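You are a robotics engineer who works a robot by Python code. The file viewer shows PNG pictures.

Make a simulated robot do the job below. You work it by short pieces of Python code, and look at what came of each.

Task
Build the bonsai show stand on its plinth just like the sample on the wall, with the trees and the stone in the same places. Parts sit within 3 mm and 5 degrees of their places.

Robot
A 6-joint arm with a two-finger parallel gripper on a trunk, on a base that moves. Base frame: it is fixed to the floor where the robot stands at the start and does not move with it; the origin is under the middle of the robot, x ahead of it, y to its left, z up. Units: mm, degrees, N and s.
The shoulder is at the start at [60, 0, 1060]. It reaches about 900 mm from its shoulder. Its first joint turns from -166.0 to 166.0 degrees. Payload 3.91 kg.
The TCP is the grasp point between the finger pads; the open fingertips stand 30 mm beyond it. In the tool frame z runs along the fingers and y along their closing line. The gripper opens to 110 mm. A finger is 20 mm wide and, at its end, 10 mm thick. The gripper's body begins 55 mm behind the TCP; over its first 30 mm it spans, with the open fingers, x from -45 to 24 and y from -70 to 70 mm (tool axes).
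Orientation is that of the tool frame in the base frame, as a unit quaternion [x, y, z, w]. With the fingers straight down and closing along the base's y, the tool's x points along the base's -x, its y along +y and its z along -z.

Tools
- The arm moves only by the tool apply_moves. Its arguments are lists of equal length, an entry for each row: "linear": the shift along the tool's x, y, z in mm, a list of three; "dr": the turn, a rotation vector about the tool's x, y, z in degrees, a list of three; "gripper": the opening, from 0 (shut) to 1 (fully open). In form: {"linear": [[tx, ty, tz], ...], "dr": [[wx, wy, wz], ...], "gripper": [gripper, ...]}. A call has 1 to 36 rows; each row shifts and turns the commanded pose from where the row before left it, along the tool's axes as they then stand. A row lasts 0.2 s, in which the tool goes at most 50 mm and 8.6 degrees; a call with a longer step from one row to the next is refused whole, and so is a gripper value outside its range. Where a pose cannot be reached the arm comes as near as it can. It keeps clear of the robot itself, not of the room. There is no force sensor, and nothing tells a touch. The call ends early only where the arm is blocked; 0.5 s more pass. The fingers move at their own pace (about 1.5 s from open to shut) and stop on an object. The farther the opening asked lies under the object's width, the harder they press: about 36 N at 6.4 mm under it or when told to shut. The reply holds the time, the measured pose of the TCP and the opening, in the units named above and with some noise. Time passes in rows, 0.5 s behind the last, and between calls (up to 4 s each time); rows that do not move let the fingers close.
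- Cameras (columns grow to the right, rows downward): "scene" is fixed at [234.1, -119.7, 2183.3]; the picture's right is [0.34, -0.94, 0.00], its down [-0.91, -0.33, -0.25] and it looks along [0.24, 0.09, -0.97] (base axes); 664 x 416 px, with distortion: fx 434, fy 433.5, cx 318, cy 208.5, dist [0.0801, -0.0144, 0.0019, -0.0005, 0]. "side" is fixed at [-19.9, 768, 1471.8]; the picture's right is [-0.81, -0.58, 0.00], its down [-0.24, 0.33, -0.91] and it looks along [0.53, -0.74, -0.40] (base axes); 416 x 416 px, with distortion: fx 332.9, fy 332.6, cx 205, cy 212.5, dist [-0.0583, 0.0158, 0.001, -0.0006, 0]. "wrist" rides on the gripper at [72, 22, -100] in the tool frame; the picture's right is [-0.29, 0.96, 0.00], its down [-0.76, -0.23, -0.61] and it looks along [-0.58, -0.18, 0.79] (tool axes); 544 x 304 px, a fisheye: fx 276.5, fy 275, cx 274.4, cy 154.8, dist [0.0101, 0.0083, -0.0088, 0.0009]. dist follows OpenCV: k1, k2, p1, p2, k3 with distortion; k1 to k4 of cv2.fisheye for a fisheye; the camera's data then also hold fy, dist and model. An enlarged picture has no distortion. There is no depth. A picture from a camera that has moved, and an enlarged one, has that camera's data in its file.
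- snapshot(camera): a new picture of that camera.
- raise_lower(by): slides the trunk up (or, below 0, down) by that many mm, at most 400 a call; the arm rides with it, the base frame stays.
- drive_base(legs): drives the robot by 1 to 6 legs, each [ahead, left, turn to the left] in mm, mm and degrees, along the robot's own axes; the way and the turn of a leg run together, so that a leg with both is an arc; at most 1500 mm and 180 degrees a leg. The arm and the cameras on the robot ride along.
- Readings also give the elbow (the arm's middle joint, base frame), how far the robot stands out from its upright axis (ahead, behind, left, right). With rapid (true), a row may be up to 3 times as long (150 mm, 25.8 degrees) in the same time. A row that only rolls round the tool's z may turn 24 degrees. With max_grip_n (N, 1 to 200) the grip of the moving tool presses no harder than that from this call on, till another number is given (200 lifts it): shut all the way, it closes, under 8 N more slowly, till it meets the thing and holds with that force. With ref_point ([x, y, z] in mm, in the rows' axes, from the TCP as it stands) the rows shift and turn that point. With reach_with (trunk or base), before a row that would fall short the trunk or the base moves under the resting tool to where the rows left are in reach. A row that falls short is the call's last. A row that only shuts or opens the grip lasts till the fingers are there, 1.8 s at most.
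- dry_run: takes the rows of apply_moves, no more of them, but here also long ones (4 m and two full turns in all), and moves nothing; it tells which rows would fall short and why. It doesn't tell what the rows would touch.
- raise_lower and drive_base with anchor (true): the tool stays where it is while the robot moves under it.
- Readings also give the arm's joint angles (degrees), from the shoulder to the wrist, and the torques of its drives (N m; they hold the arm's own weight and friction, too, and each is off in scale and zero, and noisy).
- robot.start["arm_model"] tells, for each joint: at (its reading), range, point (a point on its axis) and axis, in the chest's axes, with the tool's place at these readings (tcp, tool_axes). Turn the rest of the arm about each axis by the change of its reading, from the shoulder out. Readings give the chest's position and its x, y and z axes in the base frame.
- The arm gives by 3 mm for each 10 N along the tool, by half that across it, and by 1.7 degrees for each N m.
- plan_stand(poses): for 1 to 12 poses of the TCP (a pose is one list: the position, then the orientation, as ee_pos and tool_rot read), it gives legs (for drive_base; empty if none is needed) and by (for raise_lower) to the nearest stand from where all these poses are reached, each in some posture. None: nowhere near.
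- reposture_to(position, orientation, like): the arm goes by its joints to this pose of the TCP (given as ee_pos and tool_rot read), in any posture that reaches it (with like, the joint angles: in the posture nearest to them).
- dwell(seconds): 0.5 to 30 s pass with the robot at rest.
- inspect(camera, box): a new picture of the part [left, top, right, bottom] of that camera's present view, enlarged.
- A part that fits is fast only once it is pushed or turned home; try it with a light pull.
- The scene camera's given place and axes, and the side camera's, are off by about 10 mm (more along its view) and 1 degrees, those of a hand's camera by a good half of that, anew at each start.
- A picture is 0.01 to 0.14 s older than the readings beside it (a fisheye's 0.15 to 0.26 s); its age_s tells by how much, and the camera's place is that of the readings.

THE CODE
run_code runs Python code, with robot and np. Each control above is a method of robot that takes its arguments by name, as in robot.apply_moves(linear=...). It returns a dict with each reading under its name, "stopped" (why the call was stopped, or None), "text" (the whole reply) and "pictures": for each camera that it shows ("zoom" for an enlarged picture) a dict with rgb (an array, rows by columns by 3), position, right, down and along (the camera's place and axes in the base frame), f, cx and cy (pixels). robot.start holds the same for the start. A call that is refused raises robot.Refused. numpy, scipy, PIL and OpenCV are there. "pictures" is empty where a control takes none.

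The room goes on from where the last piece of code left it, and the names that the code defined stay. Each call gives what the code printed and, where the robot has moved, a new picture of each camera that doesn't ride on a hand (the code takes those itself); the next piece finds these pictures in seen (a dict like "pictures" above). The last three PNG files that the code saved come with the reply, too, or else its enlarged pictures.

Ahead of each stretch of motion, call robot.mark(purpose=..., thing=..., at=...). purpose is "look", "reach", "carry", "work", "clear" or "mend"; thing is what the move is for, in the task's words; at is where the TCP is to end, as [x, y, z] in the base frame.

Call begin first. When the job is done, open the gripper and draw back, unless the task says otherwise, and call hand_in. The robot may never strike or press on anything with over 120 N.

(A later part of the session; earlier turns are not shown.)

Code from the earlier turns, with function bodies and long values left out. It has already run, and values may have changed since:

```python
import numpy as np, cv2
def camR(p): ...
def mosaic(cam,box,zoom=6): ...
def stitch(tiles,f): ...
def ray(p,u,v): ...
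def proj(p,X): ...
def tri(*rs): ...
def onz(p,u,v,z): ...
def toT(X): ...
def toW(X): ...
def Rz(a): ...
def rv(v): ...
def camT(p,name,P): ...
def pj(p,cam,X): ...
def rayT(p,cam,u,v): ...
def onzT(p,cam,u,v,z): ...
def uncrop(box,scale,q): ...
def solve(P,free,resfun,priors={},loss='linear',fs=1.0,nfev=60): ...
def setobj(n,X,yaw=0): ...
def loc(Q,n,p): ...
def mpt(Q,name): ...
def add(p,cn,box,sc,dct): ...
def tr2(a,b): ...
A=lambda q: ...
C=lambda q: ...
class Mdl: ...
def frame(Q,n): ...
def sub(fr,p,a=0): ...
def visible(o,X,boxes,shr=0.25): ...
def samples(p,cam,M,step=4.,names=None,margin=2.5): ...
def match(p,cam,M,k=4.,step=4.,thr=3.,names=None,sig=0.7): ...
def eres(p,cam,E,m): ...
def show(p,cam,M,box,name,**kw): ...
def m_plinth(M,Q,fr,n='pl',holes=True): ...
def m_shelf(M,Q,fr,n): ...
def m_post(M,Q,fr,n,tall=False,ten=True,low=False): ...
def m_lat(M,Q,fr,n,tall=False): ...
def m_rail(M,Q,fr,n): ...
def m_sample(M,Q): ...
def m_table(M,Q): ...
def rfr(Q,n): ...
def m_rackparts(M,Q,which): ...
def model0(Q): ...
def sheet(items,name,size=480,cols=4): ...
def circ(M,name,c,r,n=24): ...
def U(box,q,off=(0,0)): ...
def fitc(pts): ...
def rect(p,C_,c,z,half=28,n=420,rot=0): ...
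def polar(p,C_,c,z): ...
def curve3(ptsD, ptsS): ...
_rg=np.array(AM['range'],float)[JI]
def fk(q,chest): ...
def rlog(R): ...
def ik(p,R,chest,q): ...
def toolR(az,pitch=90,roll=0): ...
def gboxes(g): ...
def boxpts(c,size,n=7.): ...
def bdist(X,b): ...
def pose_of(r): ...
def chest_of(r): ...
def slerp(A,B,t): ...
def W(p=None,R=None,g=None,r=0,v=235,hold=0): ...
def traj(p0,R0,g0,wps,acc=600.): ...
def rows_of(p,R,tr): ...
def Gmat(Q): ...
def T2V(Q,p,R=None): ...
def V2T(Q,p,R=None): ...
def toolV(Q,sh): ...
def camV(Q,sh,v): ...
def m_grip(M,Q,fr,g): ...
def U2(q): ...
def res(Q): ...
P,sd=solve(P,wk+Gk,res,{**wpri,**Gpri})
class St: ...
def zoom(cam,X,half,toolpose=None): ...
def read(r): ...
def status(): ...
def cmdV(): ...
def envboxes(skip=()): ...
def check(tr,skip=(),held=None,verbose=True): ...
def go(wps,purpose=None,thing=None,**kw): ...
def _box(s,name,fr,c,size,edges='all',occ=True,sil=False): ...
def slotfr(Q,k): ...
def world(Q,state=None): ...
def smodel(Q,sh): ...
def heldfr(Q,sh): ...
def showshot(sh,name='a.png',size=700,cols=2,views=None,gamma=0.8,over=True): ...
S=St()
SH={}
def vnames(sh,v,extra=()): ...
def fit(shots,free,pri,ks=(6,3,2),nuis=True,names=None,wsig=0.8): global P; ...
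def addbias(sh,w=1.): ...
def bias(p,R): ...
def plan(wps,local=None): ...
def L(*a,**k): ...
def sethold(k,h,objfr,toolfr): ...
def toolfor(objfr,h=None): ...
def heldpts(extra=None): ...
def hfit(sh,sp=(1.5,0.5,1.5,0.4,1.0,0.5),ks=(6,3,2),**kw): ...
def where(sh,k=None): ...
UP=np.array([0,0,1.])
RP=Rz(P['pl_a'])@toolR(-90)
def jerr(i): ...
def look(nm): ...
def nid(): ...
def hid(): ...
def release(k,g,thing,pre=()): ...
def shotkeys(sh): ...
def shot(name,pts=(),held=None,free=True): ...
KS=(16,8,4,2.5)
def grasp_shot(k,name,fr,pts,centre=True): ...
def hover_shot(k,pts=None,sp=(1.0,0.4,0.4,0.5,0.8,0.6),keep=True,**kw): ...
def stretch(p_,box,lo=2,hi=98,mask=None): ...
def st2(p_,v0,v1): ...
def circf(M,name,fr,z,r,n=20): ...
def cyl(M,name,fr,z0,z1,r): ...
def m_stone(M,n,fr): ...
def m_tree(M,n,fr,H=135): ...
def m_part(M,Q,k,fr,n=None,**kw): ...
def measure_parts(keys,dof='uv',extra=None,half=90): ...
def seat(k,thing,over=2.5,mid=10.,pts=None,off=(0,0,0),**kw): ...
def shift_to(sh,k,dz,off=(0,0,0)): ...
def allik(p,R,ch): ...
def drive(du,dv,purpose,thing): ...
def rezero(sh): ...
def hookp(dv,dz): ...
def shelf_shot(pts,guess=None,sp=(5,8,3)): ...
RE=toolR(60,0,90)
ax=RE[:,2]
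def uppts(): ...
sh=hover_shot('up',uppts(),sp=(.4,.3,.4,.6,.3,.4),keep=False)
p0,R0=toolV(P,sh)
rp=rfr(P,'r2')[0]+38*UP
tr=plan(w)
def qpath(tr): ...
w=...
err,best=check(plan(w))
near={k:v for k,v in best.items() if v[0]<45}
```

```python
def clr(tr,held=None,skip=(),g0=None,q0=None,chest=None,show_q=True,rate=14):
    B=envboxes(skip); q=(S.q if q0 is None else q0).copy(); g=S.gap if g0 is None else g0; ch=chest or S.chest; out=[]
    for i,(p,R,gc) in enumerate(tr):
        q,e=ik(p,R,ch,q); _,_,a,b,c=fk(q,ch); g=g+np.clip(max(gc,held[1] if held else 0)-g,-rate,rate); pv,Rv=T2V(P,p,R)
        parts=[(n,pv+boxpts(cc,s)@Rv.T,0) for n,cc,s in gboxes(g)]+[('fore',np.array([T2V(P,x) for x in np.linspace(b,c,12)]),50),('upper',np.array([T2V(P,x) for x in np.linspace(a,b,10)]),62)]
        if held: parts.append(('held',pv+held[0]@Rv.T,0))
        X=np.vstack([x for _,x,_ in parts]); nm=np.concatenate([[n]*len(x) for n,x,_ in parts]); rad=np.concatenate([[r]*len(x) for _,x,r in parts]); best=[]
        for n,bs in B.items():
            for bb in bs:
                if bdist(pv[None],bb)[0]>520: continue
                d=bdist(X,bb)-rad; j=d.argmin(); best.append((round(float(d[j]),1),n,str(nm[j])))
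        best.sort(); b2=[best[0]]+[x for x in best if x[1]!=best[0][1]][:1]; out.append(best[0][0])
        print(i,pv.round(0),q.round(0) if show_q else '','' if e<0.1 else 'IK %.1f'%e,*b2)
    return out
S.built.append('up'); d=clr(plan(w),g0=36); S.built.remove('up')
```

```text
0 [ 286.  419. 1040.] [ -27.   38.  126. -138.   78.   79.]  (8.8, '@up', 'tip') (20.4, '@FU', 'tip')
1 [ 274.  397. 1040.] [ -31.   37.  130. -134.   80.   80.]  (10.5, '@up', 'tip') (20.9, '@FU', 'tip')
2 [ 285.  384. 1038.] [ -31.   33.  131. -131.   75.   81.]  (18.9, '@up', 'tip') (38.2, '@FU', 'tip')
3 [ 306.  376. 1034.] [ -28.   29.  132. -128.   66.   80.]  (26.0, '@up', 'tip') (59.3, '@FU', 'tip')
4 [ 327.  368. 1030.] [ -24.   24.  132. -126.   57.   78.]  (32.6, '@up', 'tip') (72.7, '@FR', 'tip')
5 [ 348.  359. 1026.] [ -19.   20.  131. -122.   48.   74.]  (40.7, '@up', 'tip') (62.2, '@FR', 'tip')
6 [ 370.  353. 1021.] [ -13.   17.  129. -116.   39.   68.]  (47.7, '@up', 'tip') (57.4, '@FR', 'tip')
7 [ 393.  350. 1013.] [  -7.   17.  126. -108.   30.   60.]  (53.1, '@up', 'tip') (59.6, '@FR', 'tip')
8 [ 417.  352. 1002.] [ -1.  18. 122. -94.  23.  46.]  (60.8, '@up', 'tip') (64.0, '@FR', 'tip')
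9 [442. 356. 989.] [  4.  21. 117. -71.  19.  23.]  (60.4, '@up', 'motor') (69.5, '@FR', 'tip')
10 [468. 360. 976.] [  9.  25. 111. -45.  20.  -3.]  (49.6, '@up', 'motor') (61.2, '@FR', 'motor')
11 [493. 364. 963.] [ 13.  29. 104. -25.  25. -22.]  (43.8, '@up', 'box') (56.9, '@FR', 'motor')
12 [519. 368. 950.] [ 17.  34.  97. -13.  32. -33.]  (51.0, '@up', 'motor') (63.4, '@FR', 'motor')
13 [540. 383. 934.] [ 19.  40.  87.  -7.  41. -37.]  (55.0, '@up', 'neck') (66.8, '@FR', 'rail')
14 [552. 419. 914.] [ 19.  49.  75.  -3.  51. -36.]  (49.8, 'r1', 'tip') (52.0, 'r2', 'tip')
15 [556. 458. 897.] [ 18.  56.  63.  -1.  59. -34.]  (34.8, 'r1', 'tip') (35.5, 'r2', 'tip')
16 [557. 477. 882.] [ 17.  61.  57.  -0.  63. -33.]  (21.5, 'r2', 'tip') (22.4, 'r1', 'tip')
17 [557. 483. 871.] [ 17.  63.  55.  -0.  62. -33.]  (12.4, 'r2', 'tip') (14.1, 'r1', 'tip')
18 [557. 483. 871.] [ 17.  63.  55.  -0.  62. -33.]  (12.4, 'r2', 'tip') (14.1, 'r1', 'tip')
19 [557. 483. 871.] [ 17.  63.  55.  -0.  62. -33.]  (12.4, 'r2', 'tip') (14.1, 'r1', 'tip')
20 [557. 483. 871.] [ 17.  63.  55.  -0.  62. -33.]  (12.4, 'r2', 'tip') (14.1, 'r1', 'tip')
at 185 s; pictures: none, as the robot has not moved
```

```python
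release('up',36,'upper shelf')
go(w,'reach','rail')
sh=shot(nid(),[('side',rp,60),('scene',rp,70),('wrist',rp,80)]); fit([sh],[],{},ks=(24,)+KS); addbias(sh)
UPM=measure_parts(['up'],half=110)
showshot(sh)
```

```text
t 185.7 stopped None | V [ 294.88  431.73 1040.83] | meas-cmd [-0.12 -1.05  1.08] rot [ 0.31 -0.13 -0.44] | gap 35.7 | q [ -25.   38.  124. -139.   77.   79.] | tq [  0.01 -13.1   -2.54  -0.42   1.06   0.  ]
t 190.6 stopped None | V [556.55 483.09 870.43] | meas-cmd [-0.51 -0.12 -0.17] rot [ 0.08  0.1  -0.12] | gap 35.7 | q [ 17.  63.  55.  -0.  62. -32.] | tq [ -0.55 -23.18  -6.75  -0.13  -0.05   0.04]
s87 [('wrist', 368, 0.39), ('side', 31, 0.24), ('scene', 19, 0.4), ('wrist', 296, 0.48)] [ 2.59  0.96 -0.17  0.14 -0.03 -0.14] 0.1

bias [ 2.08  0.84 -0.34] [ 0.11 -0.04  0.03] actual V [559.13 484.05 870.26]
up [-0.35  0.16  0.14  0.24] sd [0.04 0.04 0.06 0.02]
at 191 s; pictures: scene, side, a.png
```

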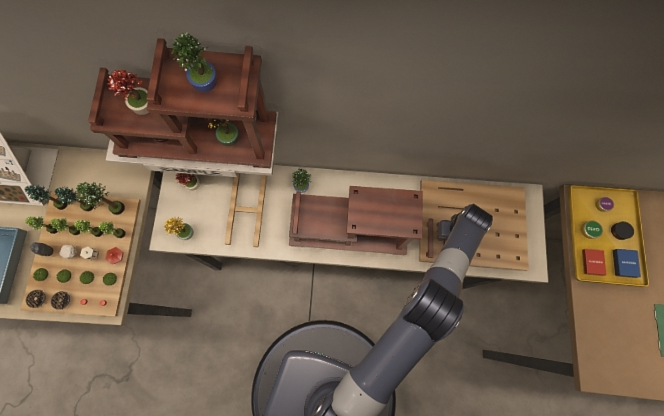

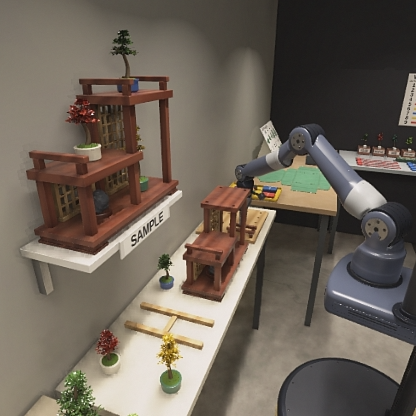

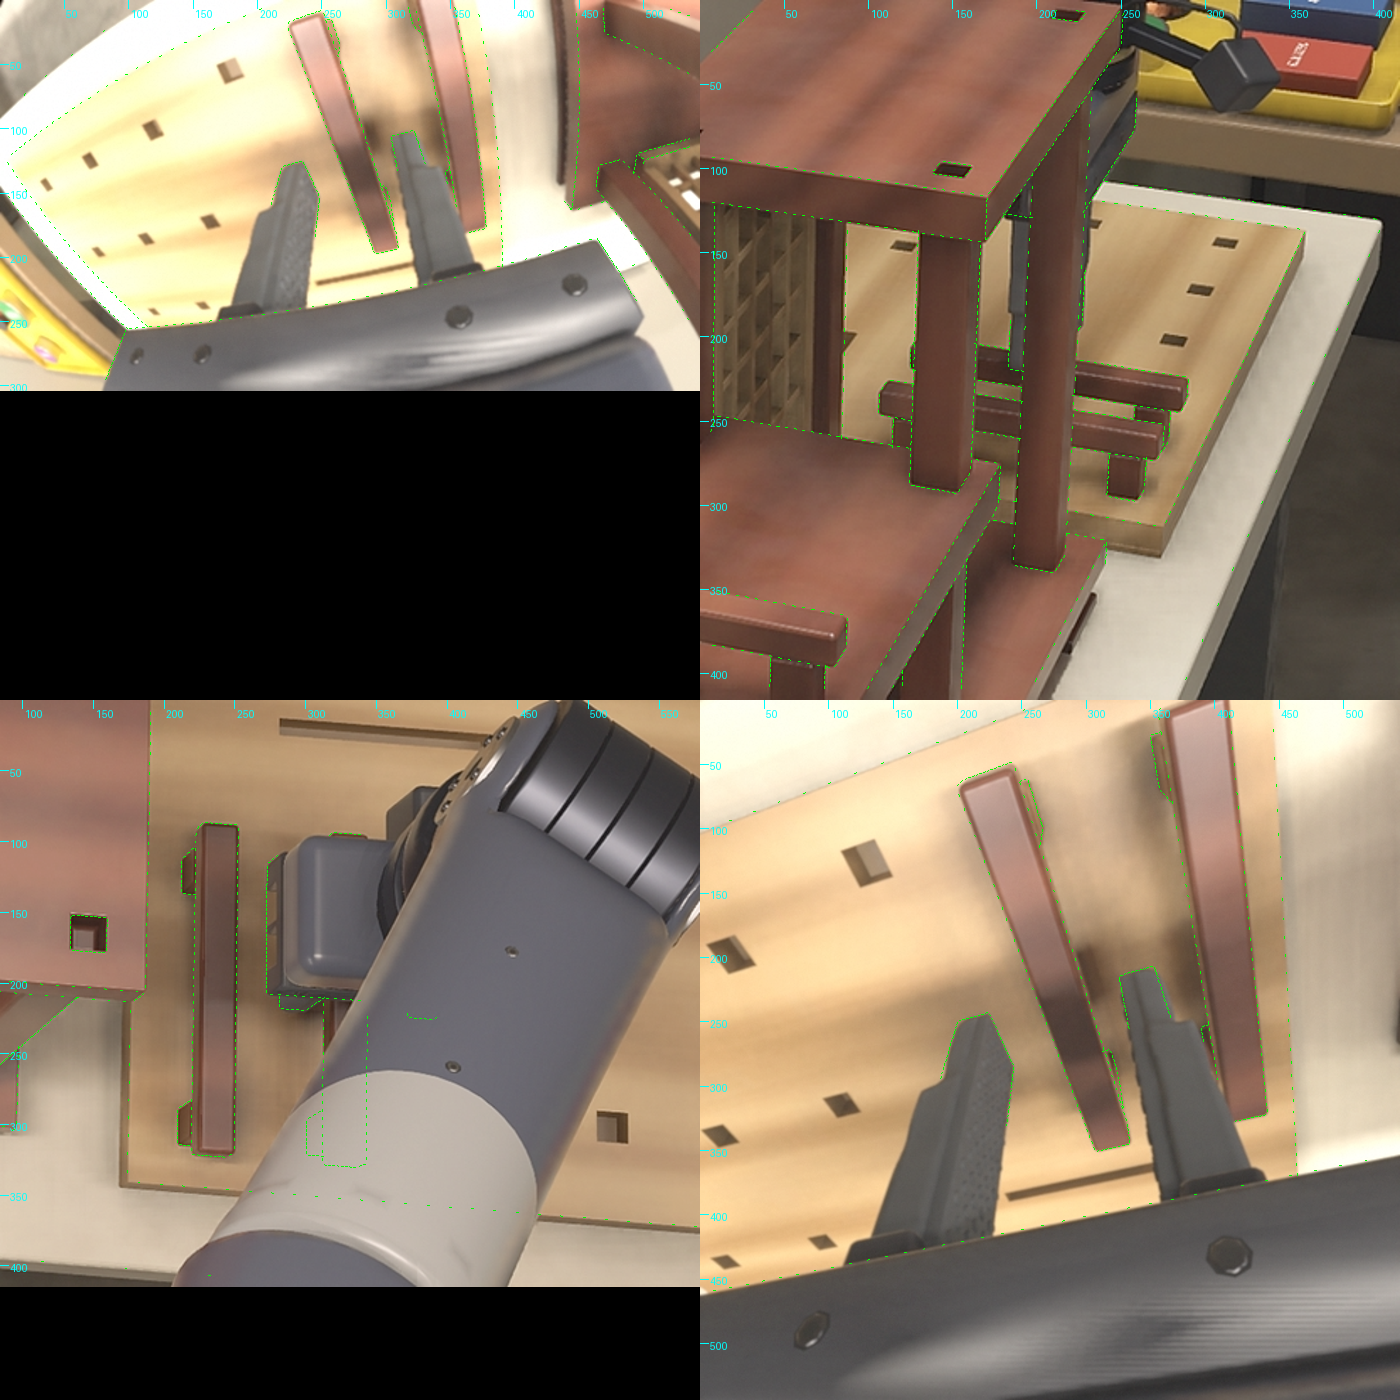

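```python
go([L(rp,RP,v=80,hold=1),W(g=0),W(hold=1)],'reach','rail')
sh=grasp_shot('RM','r2',rfr(P,'r2'),[('side',rp,60),('scene',rp,70),('wrist',rp,80)])
def upoff(du): return (UPM['up'][0],UPM['up'][1]+du*np.radians(UPM['up'][3]),0)
tp,tR=toolfor(sub(slotfr(P,'RM'),upoff(-80),0.24)); g0=toolV(P,sh)[0]
w=[L(g0+[0,0,30],v=110,r=15),W([530,490,1060],r=60),W([470,494,1135],r=50),W(tp+[18,0,42],tR,r=22),W(tp+15*UP,tR,v=90,hold=3)]
d=clr(plan(w),held=(heldpts(),12.5))
```

```text
t 192.6 stopped None | V [556.77 481.66 840.13] | meas-cmd [0.03 0.11 0.88] rot [ 0.23  0.06 -0.2 ] | gap 12.9 | q [ 17.  65.  56.   0.  59. -32.] | tq [ -0.8  -21.63  -5.74   0.01  -0.04   0.02]
s88 [('wrist', 306, 0.52), ('side', 26, 0.05), ('scene', 13, 0.51), ('wrist', 260, 0.55)] [ 1.66 -0.01 -0.54 -0.01 -0.02 -0.24] -0.05

bias [1.69 0.1  0.34] [0.25 0.08 0.04] actual V [558.42 481.66 839.59]
in hand [-0.66 -0.47 38.68]
0 [557. 482. 855.] [ 17.  64.  56.  -0.  60. -32.]  (15.0, 'rack', 'held') (23.2, 'r1', 'tip')
1 [555. 482. 878.] [ 17.  62.  56.  -0.  63. -32.]  (26.5, 'r1', 'tip') (35.7, 'r1g', 'held')
2 [550. 484. 917.] [ 16.  58.  56.  -0.  67. -32.]  (52.2, 'r1', 'held') (62.1, 'r1g', 'held')
3 [543. 485. 961.] [ 16.  54.  54.  -0.  71. -31.]  (55.6, '@up', 'rail') (65.0, '@FR', 'rail')
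4 [ 536.  487. 1005.] [ 15.  51.  52.  -0.  77. -30.]  (50.3, '@up', 'rail') (64.9, '@FR', 'rail')
5 [ 526.  489. 1049.] [ 14.  48.  49.   0.  82. -29.]  (66.9, '@up', 'rail') (83.0, '@FRt', 'rail')
6 [ 505.  491. 1088.] [ 12.  46.  47.   0.  87. -27.]  (55.2, '@up', 'tip') (72.5, '@FR', 'tip')
7 [ 474.  493. 1120.] [  9.  43.  47.   0.  90. -25.]  (45.4, '@up', 'held') (61.3, '@BRt', 'held')
8 [ 432.  494. 1133.] [  5.  40.  50.   0.  91. -21.]  (45.2, '@up', 'held') (54.7, '@BRt', 'held')
9 [ 387.  495. 1133.] [  1.  37.  54.   0.  89. -16.]  (44.7, '@up', 'held') (57.0, '@BRt', 'held')
10 [ 343.  496. 1131.] [ -4.  36.  56.   0.  88. -11.]  (43.5, '@up', 'held') (61.5, '@LT', 'held')
11 [ 299.  497. 1130.] [-9. 35. 58.  0. 87. -7.]  (42.3, '@up', 'held') (60.2, '@BUt', 'held')
12 [ 274.  497. 1124.] [-12.  34.  59.   0.  86.  -4.]  (36.5, '@up', 'held') (46.2, '@BUt', 'held')
13 [ 262.  498. 1113.] [-13.  35.  61.   0.  84.  -3.]  (24.8, '@up', 'held') (34.3, '@BUt', 'held')
14 [ 255.  498. 1103.] [-14.  35.  62.   0.  83.  -2.]  (14.6, '@up', 'held') (24.0, '@BUt', 'held')
15 [ 255.  498. 1103.] [-14.  35.  62.   0.  83.  -2.]  (14.6, '@up', 'held') (24.0, '@BUt', 'held')
16 [ 255.  498. 1103.] [-14.  35.  62.   0.  83.  -2.]  (14.6, '@up', 'held') (24.0, '@BUt', 'held')
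17 [ 255.  498. 1103.] [-14.  35.  62.   0.  83.  -2.]  (14.6, '@up', 'held') (24.0, '@BUt', 'held')
at 193 s; pictures: scene, side, 585_zoom.png, 586_zoom.png, 587_zoom.png
```

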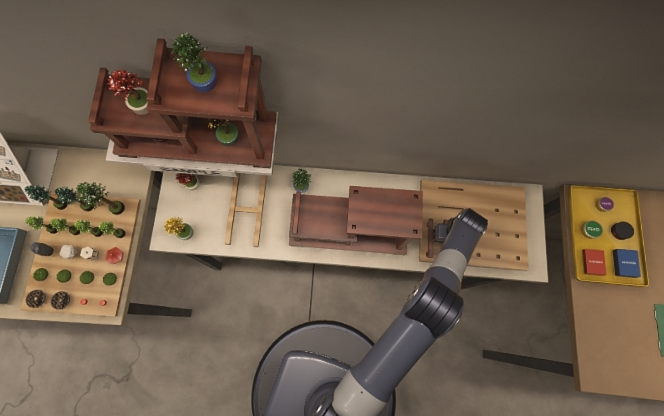

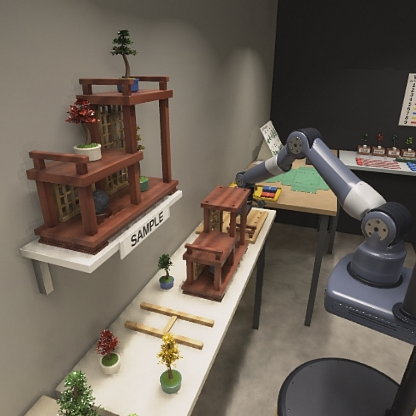

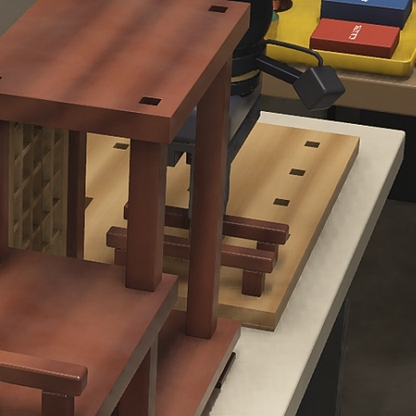

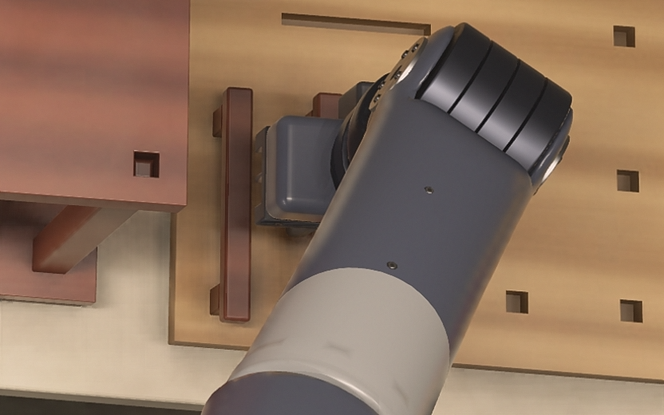

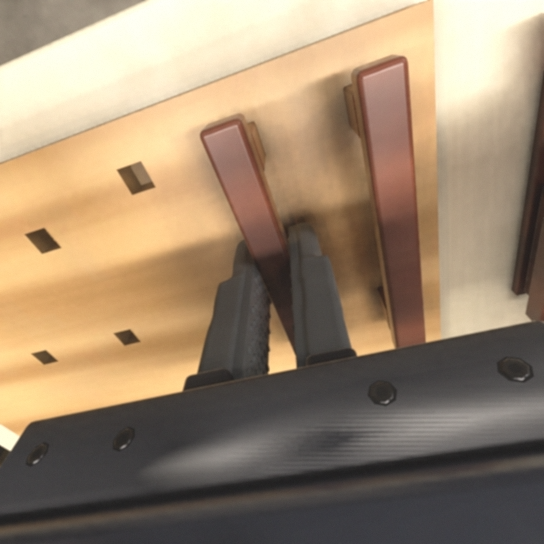

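```python
go(w,'carry','rail')
def railpts(k):
    o=slotfr(P,k)[0]
    return [('side',o+[0,0,25],75),('scene',o+[0,0,20],70),('wrist',o+[0,-20,10],80)]
RSP=(1,.5,.5,.7,.7,.5)
sh=hover_shot('RM',railpts('RM'),sp=RSP); showshot(sh)
```

```text
t 196.5 stopped None | V [ 253.64  498.12 1102.51] | meas-cmd [-0.94  0.53 -0.07] rot [ 0.08  0.03 -0.61] | gap 12.9 | q [-14.  35.  62.   0.  83.  -1.] | tq [ -0.14 -17.48  -8.42  -0.12  -0.01   0.01]
s90 [('wrist', 433, 0.41), ('side', 166, 0.2), ('scene', 35, 0.29), ('wrist', 370, 0.45)] [ 1.68 -0.76  0.46  0.1   0.03 -0.16] 0.09
h89_0 -1.84(0.11) | h89_1 0.23(0.23) | h89_2 38.26(0.15) | h89_3 -0.58(0.44) | h89_4 -0.06(0.14) | h89_5 -0.15(0.16)
bias [ 0.74 -0.23  0.39] [ 0.05 -0.07 -0.45] actual V [ 255.33  497.36 1102.97]
part - place [-1.46  0.71 15.6 ] rot [-0.1   0.48  0.03]
at 196 s; pictures: scene, side, a.png
```

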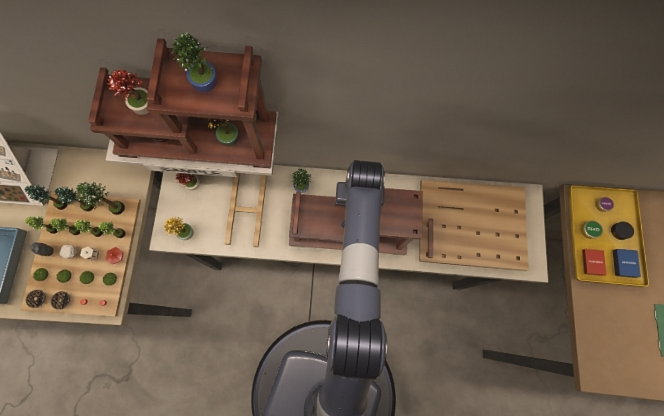

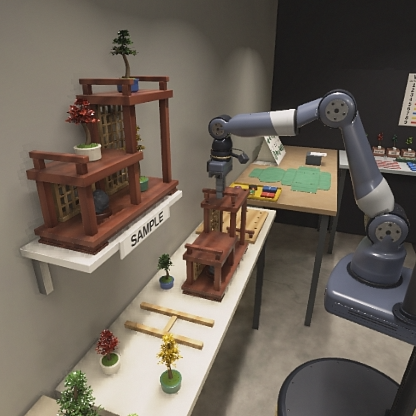

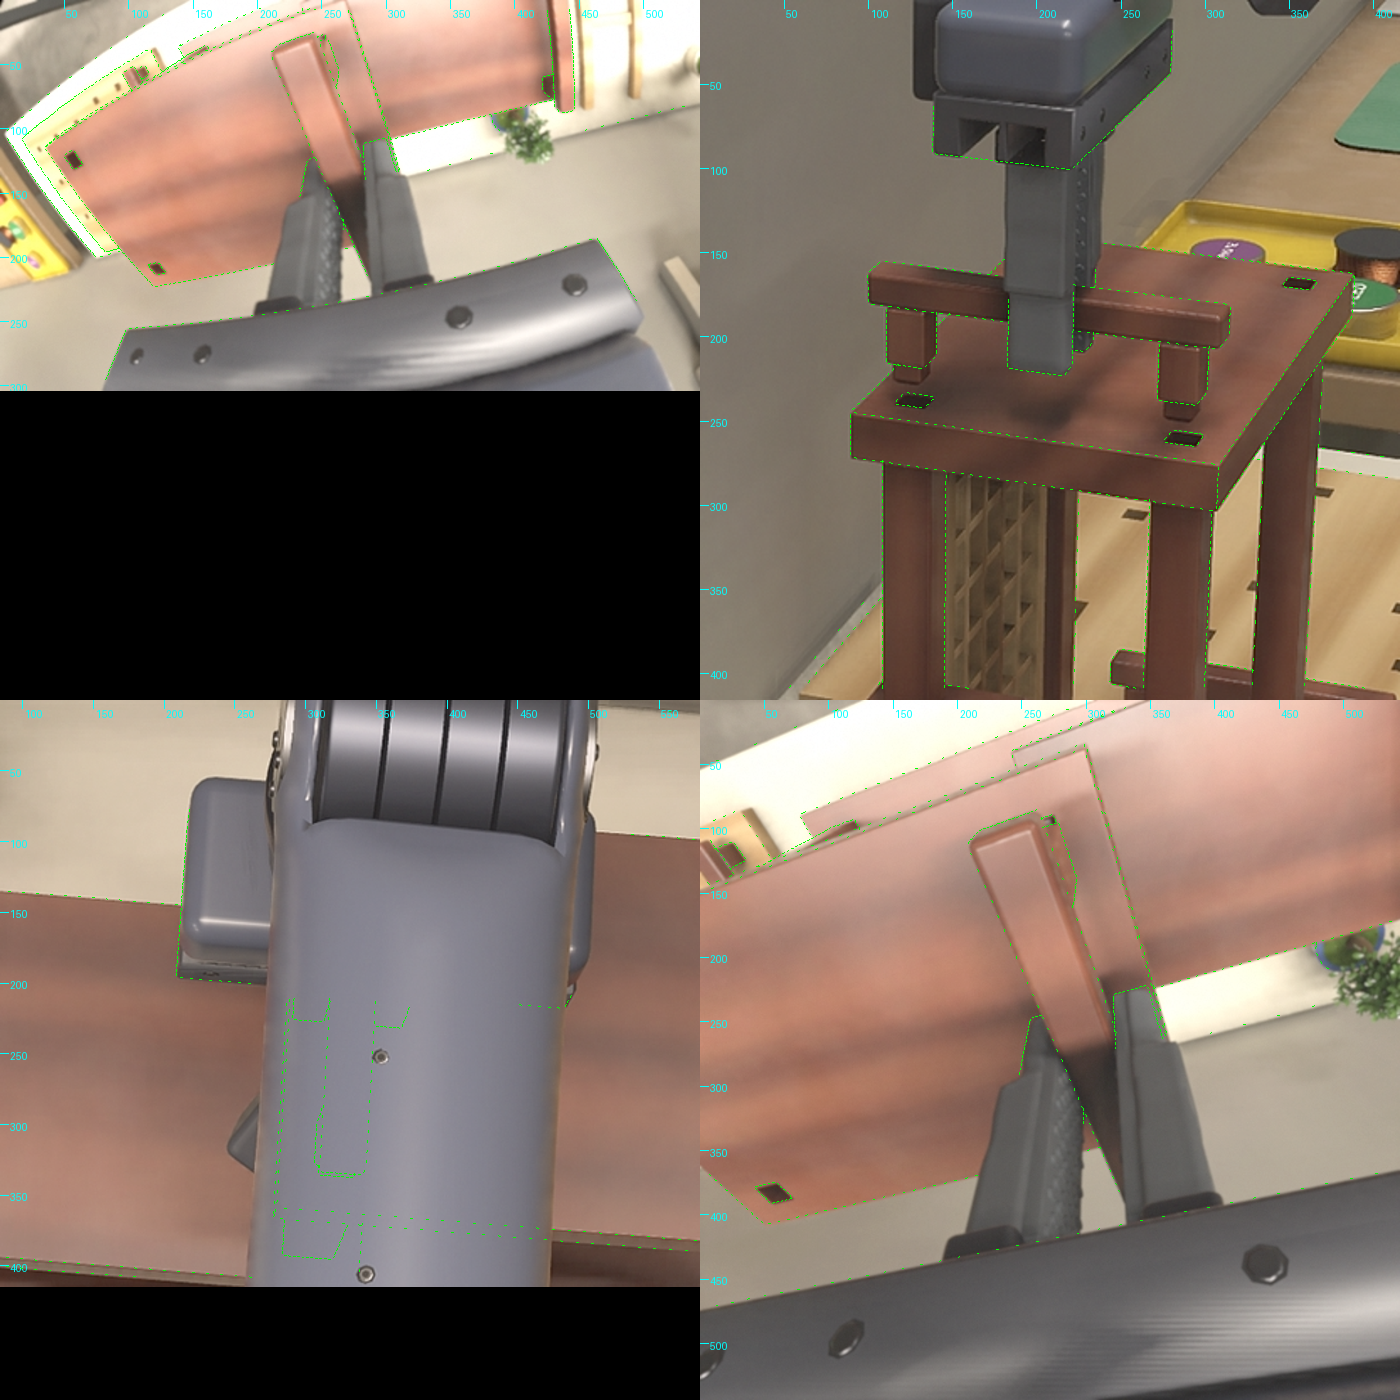

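```python
h=S.held[1]; P[h+'_3']=0.; P[h+'_1']=0.1; S.h0={k:P[k] for k in S.h0}
sh,d=seat('RM','rail',over=2.2,pts=railpts('RM'),off=(-0.25,-0.1,0),sp=RSP); showshot(sh,views=[1,3])
```

```text
t 197.7 stopped None | V [ 255.53  498.21 1086.51] | meas-cmd [-0.19  1.5   1.74] rot [ 0.11 -0.08 -0.42] | gap 12.9 | q [-14.  36.  64.   0.  80.  -2.] | tq [  0.02 -15.71  -7.01  -0.31  -0.01   0.1 ]
s91 [('wrist', 407, 0.39), ('side', 165, 0.24), ('scene', 34, 0.49), ('wrist', 391, 0.45)] [ 1.27 -1.61  0.91  0.    0.09 -0.07] -0.0
h89_0 -1.83(0.12) | h89_1 0.24(0.20) | h89_2 38.24(0.15) | h89_3 -0.26(0.39) | h89_4 -0.03(0.15) | h89_5 -0.04(0.18)
part - place [-0.04 -0.02  0.08] rot [-0.06  0.24  0.  ]
tool - seat [0.34 0.12 0.05]
at 198 s; pictures: scene, side, a.png
```

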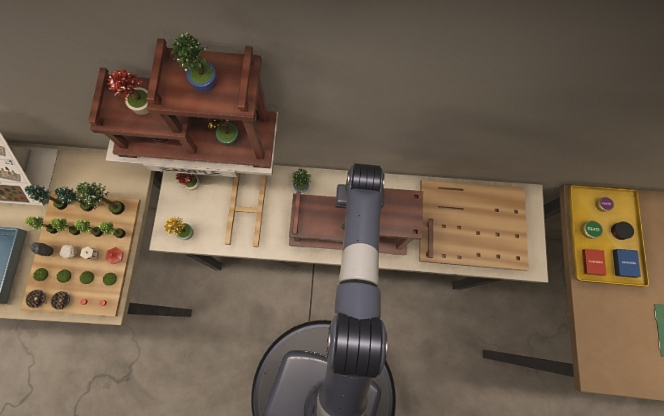

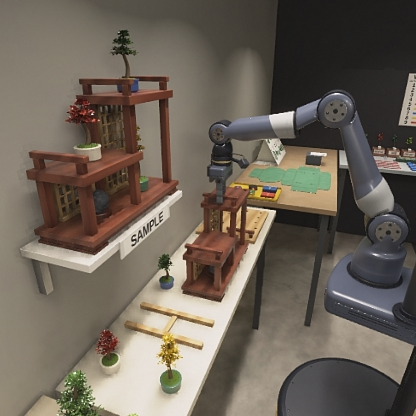

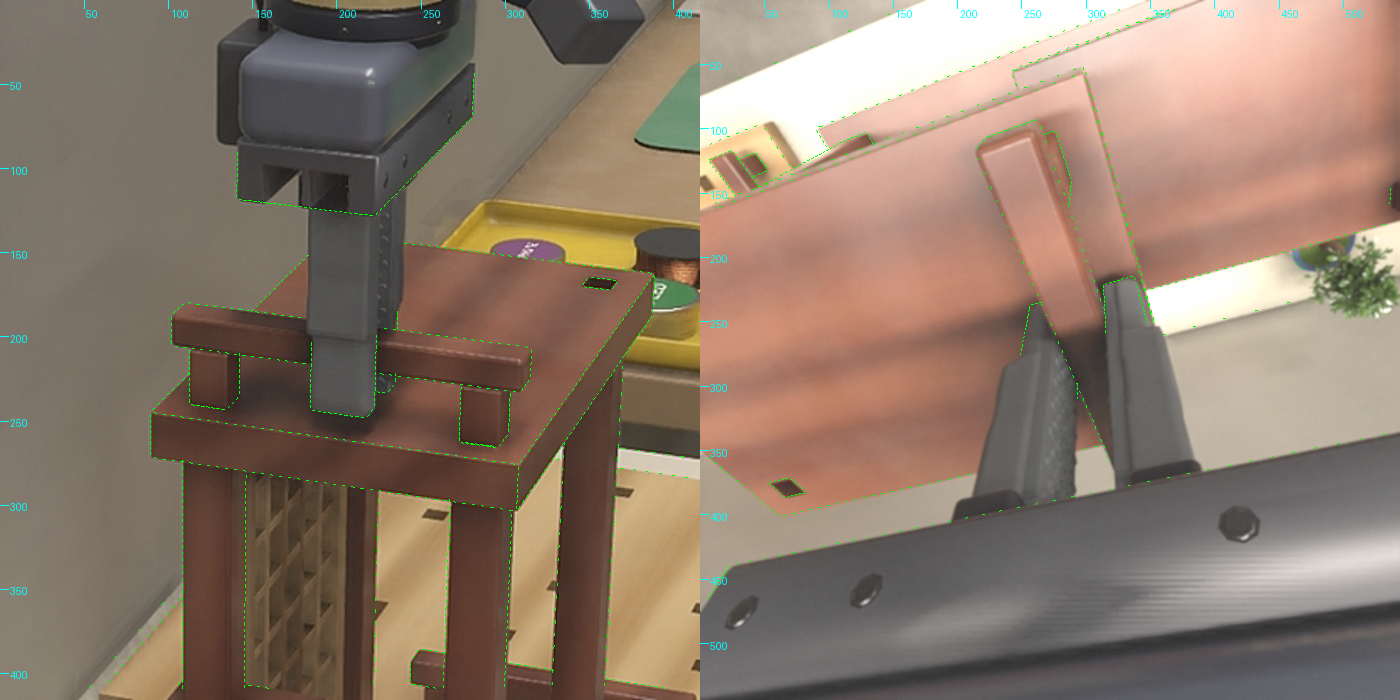

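```python
p0,R0=toolV(P,sh); rp=rfr(P,'r1')[0]+38*UP
w=[L(p0+[0,0,42],g=36,v=150,r=25),W([480,490,1122],r=55),W([530,484,1010],r=50),W(rp+[4,0,55],RP,r=18),W(rp+32*UP,RP,v=100,hold=3),W(rp,RP)]
S.built.append('RM'); d=clr(plan(w),g0=36,skip=['r1','rack']); S.built.remove('RM')
```

```text
0 [ 256.  497. 1101.] [-13.  35.  63.   0.  82.  -2.]  (10.7, '@RM', 'tip') (21.6, '@up', 'tip')
1 [ 267.  496. 1126.] [-12.  34.  60.   0.  86.  -3.]  (14.7, '@RM', 'tip') (39.1, '@RMg', 'tip')
2 [ 307.  495. 1127.] [-8. 35. 59.  0. 87. -8.]  (23.1, '@RM', 'tip') (42.7, '@RMg', 'tip')
3 [ 351.  494. 1126.] [ -3.  36.  57.   0.  87. -13.]  (46.7, '@up', 'tip') (61.9, '@RM', 'tip')
4 [ 395.  493. 1124.] [  2.  37.  55.   0.  88. -17.]  (45.3, '@up', 'tip') (61.5, '@FRt', 'tip')
5 [ 439.  491. 1122.] [  6.  40.  51.   0.  89. -22.]  (43.0, '@up', 'tip') (58.8, '@FRt', 'tip')
6 [ 478.  489. 1104.] [ 10.  43.  50.   0.  88. -26.]  (29.4, '@up', 'tip') (51.1, '@FRt', 'tip')
7 [ 503.  487. 1068.] [ 12.  45.  51.   0.  83. -28.]  (40.0, '@up', 'tip') (53.3, '@FR', 'tip')
8 [ 518.  485. 1028.] [ 14.  48.  54.   0.  78. -29.]  (45.5, '@up', 'rail') (61.7, '@FRt', 'rail')
9 [523. 483. 984.] [ 14.  51.  56.   0.  73. -30.]  (36.1, '@up', 'rail') (46.0, '@FR', 'rail')
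10 [519. 483. 941.] [ 14.  54.  59.   0.  67. -29.]  (31.8, '@up', 'rail') (41.1, '@FR', 'rail')
11 [514. 482. 904.] [ 13.  56.  61.   0.  62. -29.]  (36.1, '@FR', 'rail') (36.8, '@up', 'cam')
12 [511. 482. 883.] [ 13.  58.  62.  -0.  60. -28.]  (32.9, '@FR', 'rail') (34.6, '@up', 'wrist')
13 [509. 482. 871.] [ 13.  59.  62.  -0.  59. -28.]  (27.4, '@up', 'fore') (30.8, '@FR', 'rail')
14 [509. 482. 871.] [ 13.  59.  62.  -0.  59. -28.]  (27.4, '@up', 'fore') (30.8, '@FR', 'rail')
15 [509. 482. 871.] [ 13.  59.  62.  -0.  59. -28.]  (27.4, '@up', 'fore') (30.8, '@FR', 'rail')
16 [509. 482. 871.] [ 13.  59.  62.  -0.  59. -28.]  (27.4, '@up', 'fore') (30.8, '@FR', 'rail')
17 [509. 482. 854.] [ 13.  61.  62.  -0.  57. -28.]  (19.3, '@up', 'fore') (30.8, '@FR', 'rail')
18 [509. 482. 839.] [ 13.  63.  62.  -0.  55. -28.]  (12.3, '@up', 'fore') (24.1, 'tab', 'tip')
at 198 s; pictures: none, as the robot has not moved
```

```python
release('RM',36,'rail')
go(w[:-1],'reach','rail')
sh=shot(nid(),[('side',rp,60),('scene',rp,70),('wrist',rp,80)]); fit([sh],[],{},ks=(24,)+KS); addbias(sh)
print('off',toolV(P,sh)[0]-rp)
showshot(sh)
```

```text
t 198.5 stopped None | V [ 255.55  497.16 1085.11] | meas-cmd [-0.17  0.45  0.34] rot [-0.02 -0.1  -0.43] | gap 35.6 | q [-14.  36.  64.   0.  80.  -2.] | tq [ -0.14 -17.63  -8.08  -0.14  -0.01   0.11]
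t 202.0 stopped None | V [507.8  482.91 871.74] | meas-cmd [-1.1   0.75  0.81] rot [ 0.22  0.16 -0.21] | gap 35.6 | q [ 13.  59.  63.   0.  58. -28.] | tq [  0.01 -21.34  -6.72  -0.09   0.05   0.04]
s92 [('wrist', 315, 0.47), ('side', 21, 0.36), ('scene', 10, 0.51), ('wrist', 246, 0.52)] [ 2.46 -0.06  0.11  0.04  0.04 -0.24] 0.26

bias [1.36 0.69 0.92] [0.18 0.12 0.03] actual V [510.26 482.85 871.86]
off [-0.52  0.2  32.95]
at 202 s; pictures: scene, side, a.png
```

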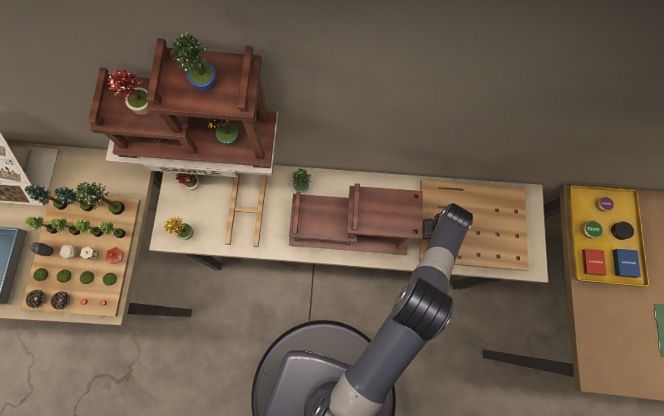

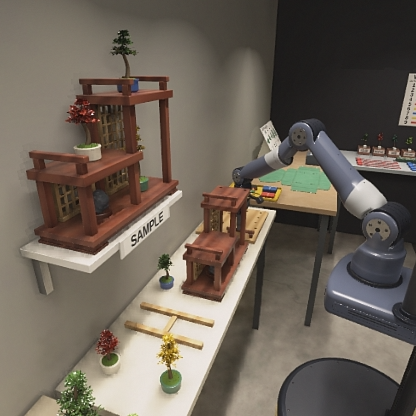

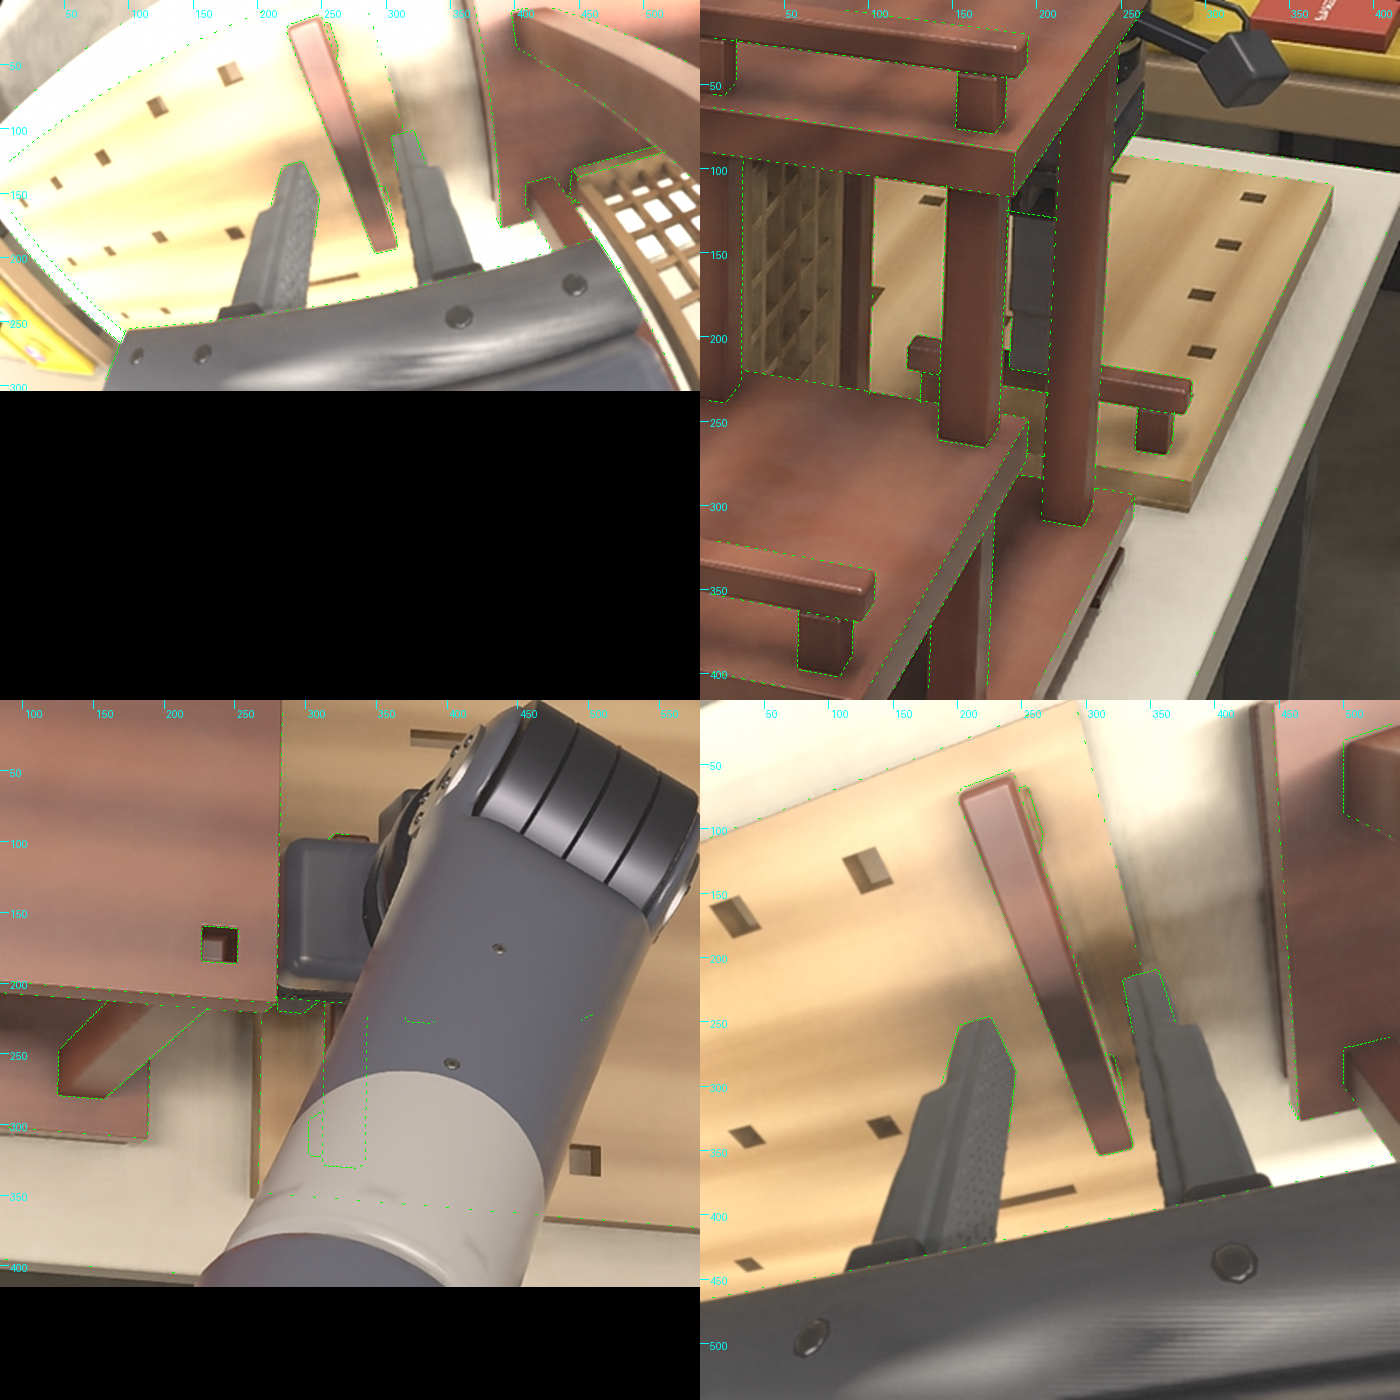

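```python
go([L(rp,RP,v=80,hold=1),W(g=0),W(hold=1)],'reach','rail')
sh=grasp_shot('RR','r1',rfr(P,'r1'),[('side',rp,60),('scene',rp,70),('wrist',rp,80)])
h=S.held[1]; P[h+'_0']-=0.9; P[h+'_2']-=0.3; S.h0={k:P[k] for k in S.h0}
tp,tR=toolfor(sub(slotfr(P,'RR'),upoff(80),0.24)); g0=toolV(P,sh)[0]
w=[L(g0+[0,0,30],v=110,r=15),W([524,488,990],r=50),W([505,494,1135],r=55),W(tp+[10,0,46],tR,r=22),W(tp+15*UP,tR,v=90,hold=3)]
d=clr(plan(w),held=(heldpts(),12.5))
assert min(d)>12 and 12<S.gap<14
go(w,'carry','rail')
sh=hover_shot('RR',railpts('RR'),sp=(1,.3,.5,.3,.7,.5)); showshot(sh)
```

```text
t 204.1 stopped None | V [509.18 482.3  838.24] | meas-cmd [-0.24  0.34  0.26] rot [ 0.18  0.31 -0.11] | gap 12.6 | q [ 13.  62.  63.   0.  55. -28.] | tq [ -0.13 -21.89  -6.42  -0.16   0.05   0.  ]
s93 [('wrist', 292, 0.37), ('side', 15, 0.29), ('scene', 10, 0.17), ('wrist', 203, 0.46)] [ 1.56 -0.52  0.35 -0.03  0.09 -0.26] 0.09

bias [ 1.32 -0.18  0.6 ] [0.09 0.34 0.14] actual V [510.74 481.78 838.59]
in hand [-0.93 -0.18 37.68]
0 [509. 482. 853.] [ 13.  61.  63.  -0.  56. -28.]  (14.7, 'rack', 'held') (19.3, '@up', 'fore')
1 [510. 482. 875.] [ 13.  59.  63.  -0.  59. -28.]  (30.7, '@up', 'fore') (32.0, '@FR', 'rail')
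2 [514. 484. 913.] [ 13.  56.  61.  -0.  63. -28.]  (33.6, '@up', 'rail') (36.1, '@FR', 'rail')
3 [519. 486. 957.] [ 13.  53.  58.  -0.  69. -29.]  (31.1, '@up', 'rail') (40.6, '@FR', 'rail')
4 [ 519.  488. 1000.] [ 13.  50.  55.  -0.  75. -29.]  (32.4, '@up', 'rail') (47.4, '@FR', 'rail')
5 [ 515.  490. 1044.] [ 13.  48.  52.  -0.  81. -28.]  (56.9, '@up', 'rail') (72.9, '@FRt', 'rail')
6 [ 510.  492. 1087.] [ 12.  46.  47.  -0.  87. -28.]  (59.8, '@up', 'tip') (76.7, '@FR', 'tip')
7 [ 493.  494. 1126.] [ 11.  44.  44.  -0.  92. -26.]  (63.2, '@up', 'tip') (81.3, '@BRt', 'held')
8 [ 452.  496. 1133.] [  7.  41.  47.  -0.  92. -23.]  (47.6, '@up', 'held') (60.6, '@BRt', 'held')
9 [ 428.  496. 1126.] [  5.  40.  51.   0.  90. -21.]  (39.6, '@up', 'held') (49.0, '@BRt', 'held')
10 [ 419.  496. 1112.] [  4.  39.  53.   0.  87. -20.]  (25.8, '@up', 'held') (35.3, '@BRt', 'held')
11 [ 415.  496. 1101.] [  3.  40.  55.   0.  85. -19.]  (14.4, '@up', 'held') (23.9, '@BRt', 'held')
12 [ 415.  496. 1101.] [  3.  40.  55.   0.  85. -19.]  (14.4, '@up', 'held') (23.9, '@BRt', 'held')
13 [ 415.  496. 1101.] [  3.  40.  55.   0.  85. -19.]  (14.4, '@up', 'held') (23.9, '@BRt', 'held')
14 [ 415.  496. 1101.] [  3.  40.  55.   0.  85. -19.]  (14.4, '@up', 'held') (23.9, '@BRt', 'held')
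t 207.2 stopped None | V [ 414.3   496.71 1100.56] | meas-cmd [-0.85  0.36 -0.45] rot [ 0.08 -0.12 -0.16] | gap 12.6 | q [  3.  40.  55.  -0.  86. -19.] | tq [ -0.03 -18.98  -8.34  -0.13   0.05   0.02]
s95 [('wrist', 294, 0.41), ('side', 150, 0.18), ('scene', 28, 0.34), ('wrist', 268, 0.34)] [ 2.05  0.93  1.47 -0.01  0.11 -0.14] 0.25
h94_0 -1.16(0.13) | h94_1 0.02(0.14) | h94_2 37.72(0.16) | h94_3 -0.19(0.24) | h94_4 -0.04(0.15) | h94_5 -0.16(0.15)
bias [1.21 1.29 1.02] [-0.03 -0.11 -0.01] actual V [ 416.35  497.65 1102.04]
part - place [-0.23  1.03 15.22] rot [-0.1  -0.03  0.52]
at 207 s; pictures: scene, side, a.png
```

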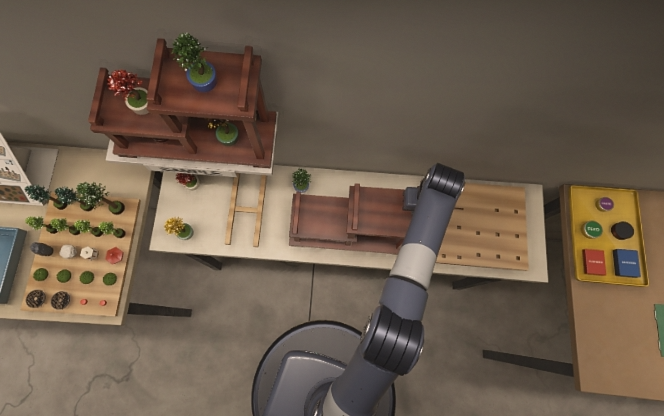

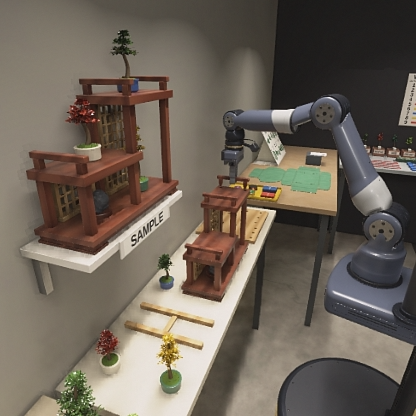

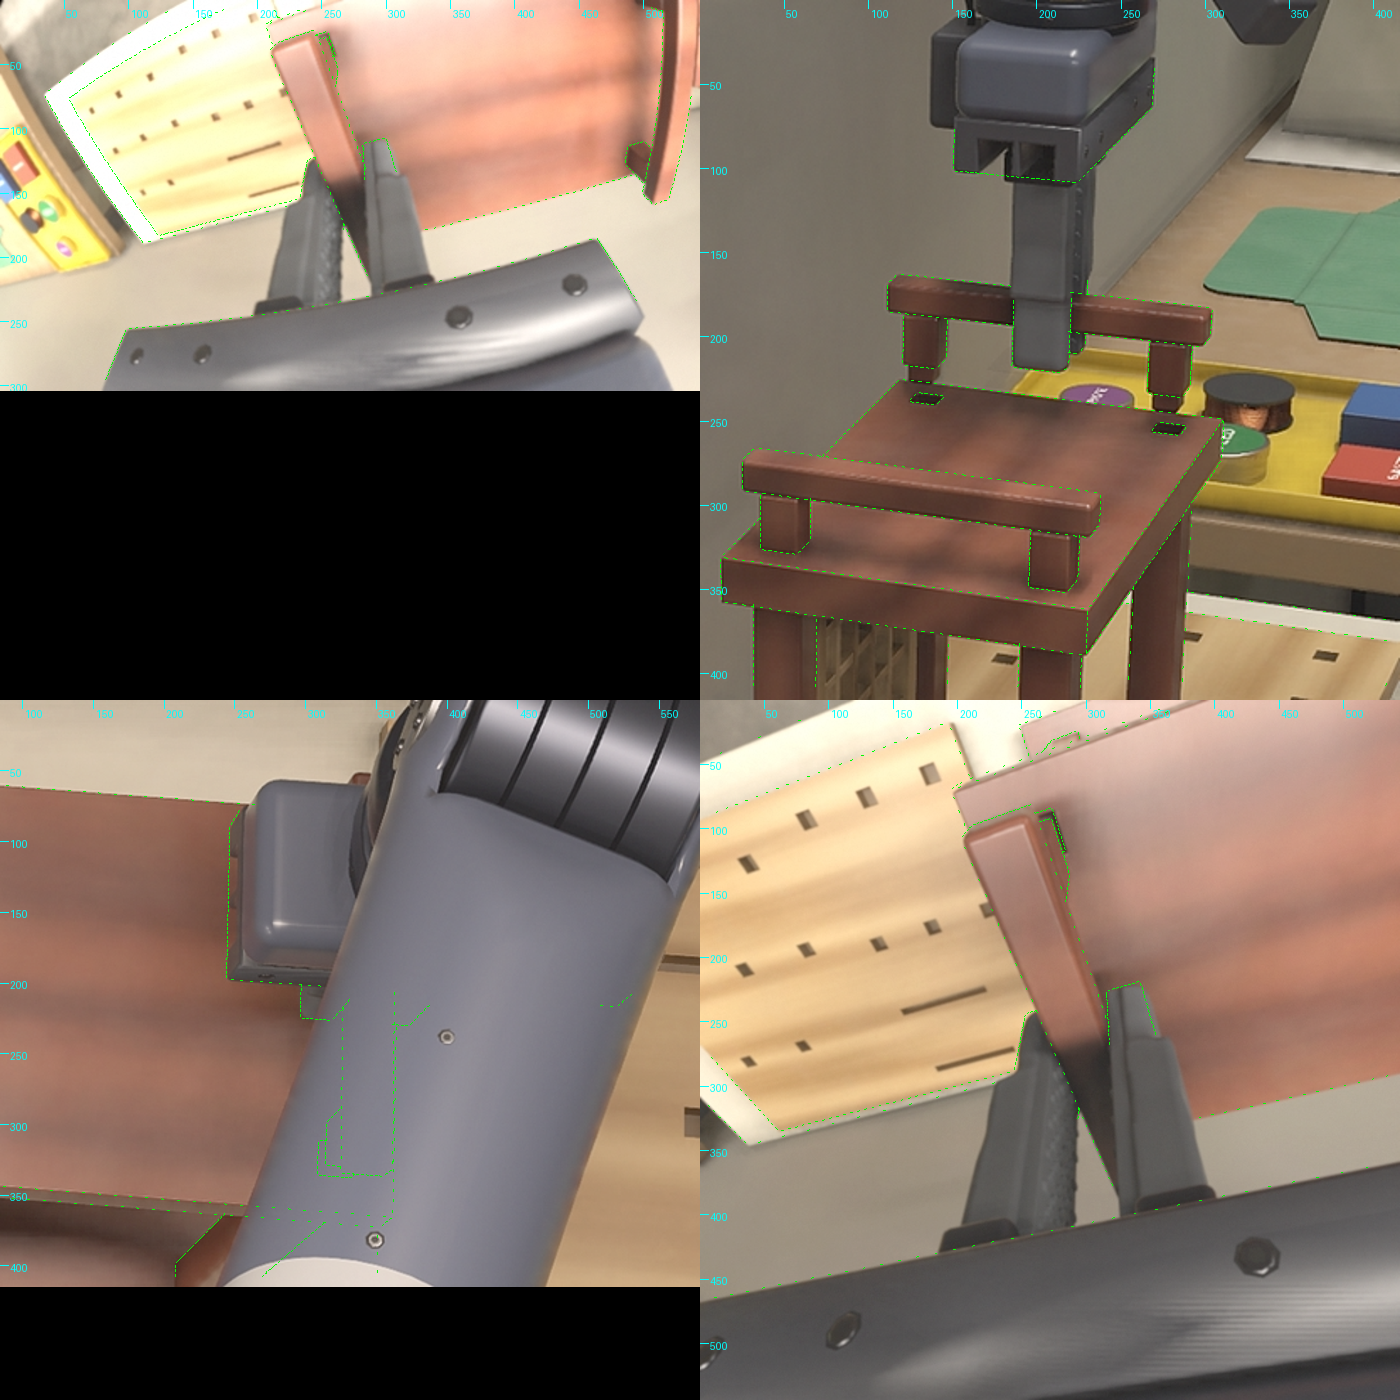

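```python
h=S.held[1]; P[h+'_3']=0.; P[h+'_5']-=0.15; S.h0={k:P[k] for k in S.h0}
sh,d=seat('RR','rail',over=2.2,pts=railpts('RR'),off=(-0.3,0.4,0),sp=(1,.3,.5,.3,.7,.5)); showshot(sh,views=[1,3])
```

```text
t 208.5 stopped None | V [ 414.9   496.64 1085.86] | meas-cmd [-0.3   0.98  2.26] rot [ 0.08 -0.19 -0.29] | gap 12.6 | q [  3.  40.  57.   0.  83. -18.] | tq [ -0.44 -15.92  -5.97   0.12   0.05   0.01]
s96 [('wrist', 302, 0.53), ('side', 150, 0.28), ('scene', 28, 0.55), ('wrist', 287, 0.43)] [ 1.39 -0.16  1.09 -0.01  0.07 -0.21] 0.25
h94_0 -1.91(0.15) | h94_1 -0.88(0.18) | h94_2 38.20(0.16) | h94_3 -0.47(0.27) | h94_4 -0.25(0.16) | h94_5 -1.10(0.21)
part - place [ 0.53  0.7  -0.35] rot [0.26 0.41 0.73]
tool - seat [-0.12 -0.47  0.14]
at 209 s; pictures: scene, side, a.png
```

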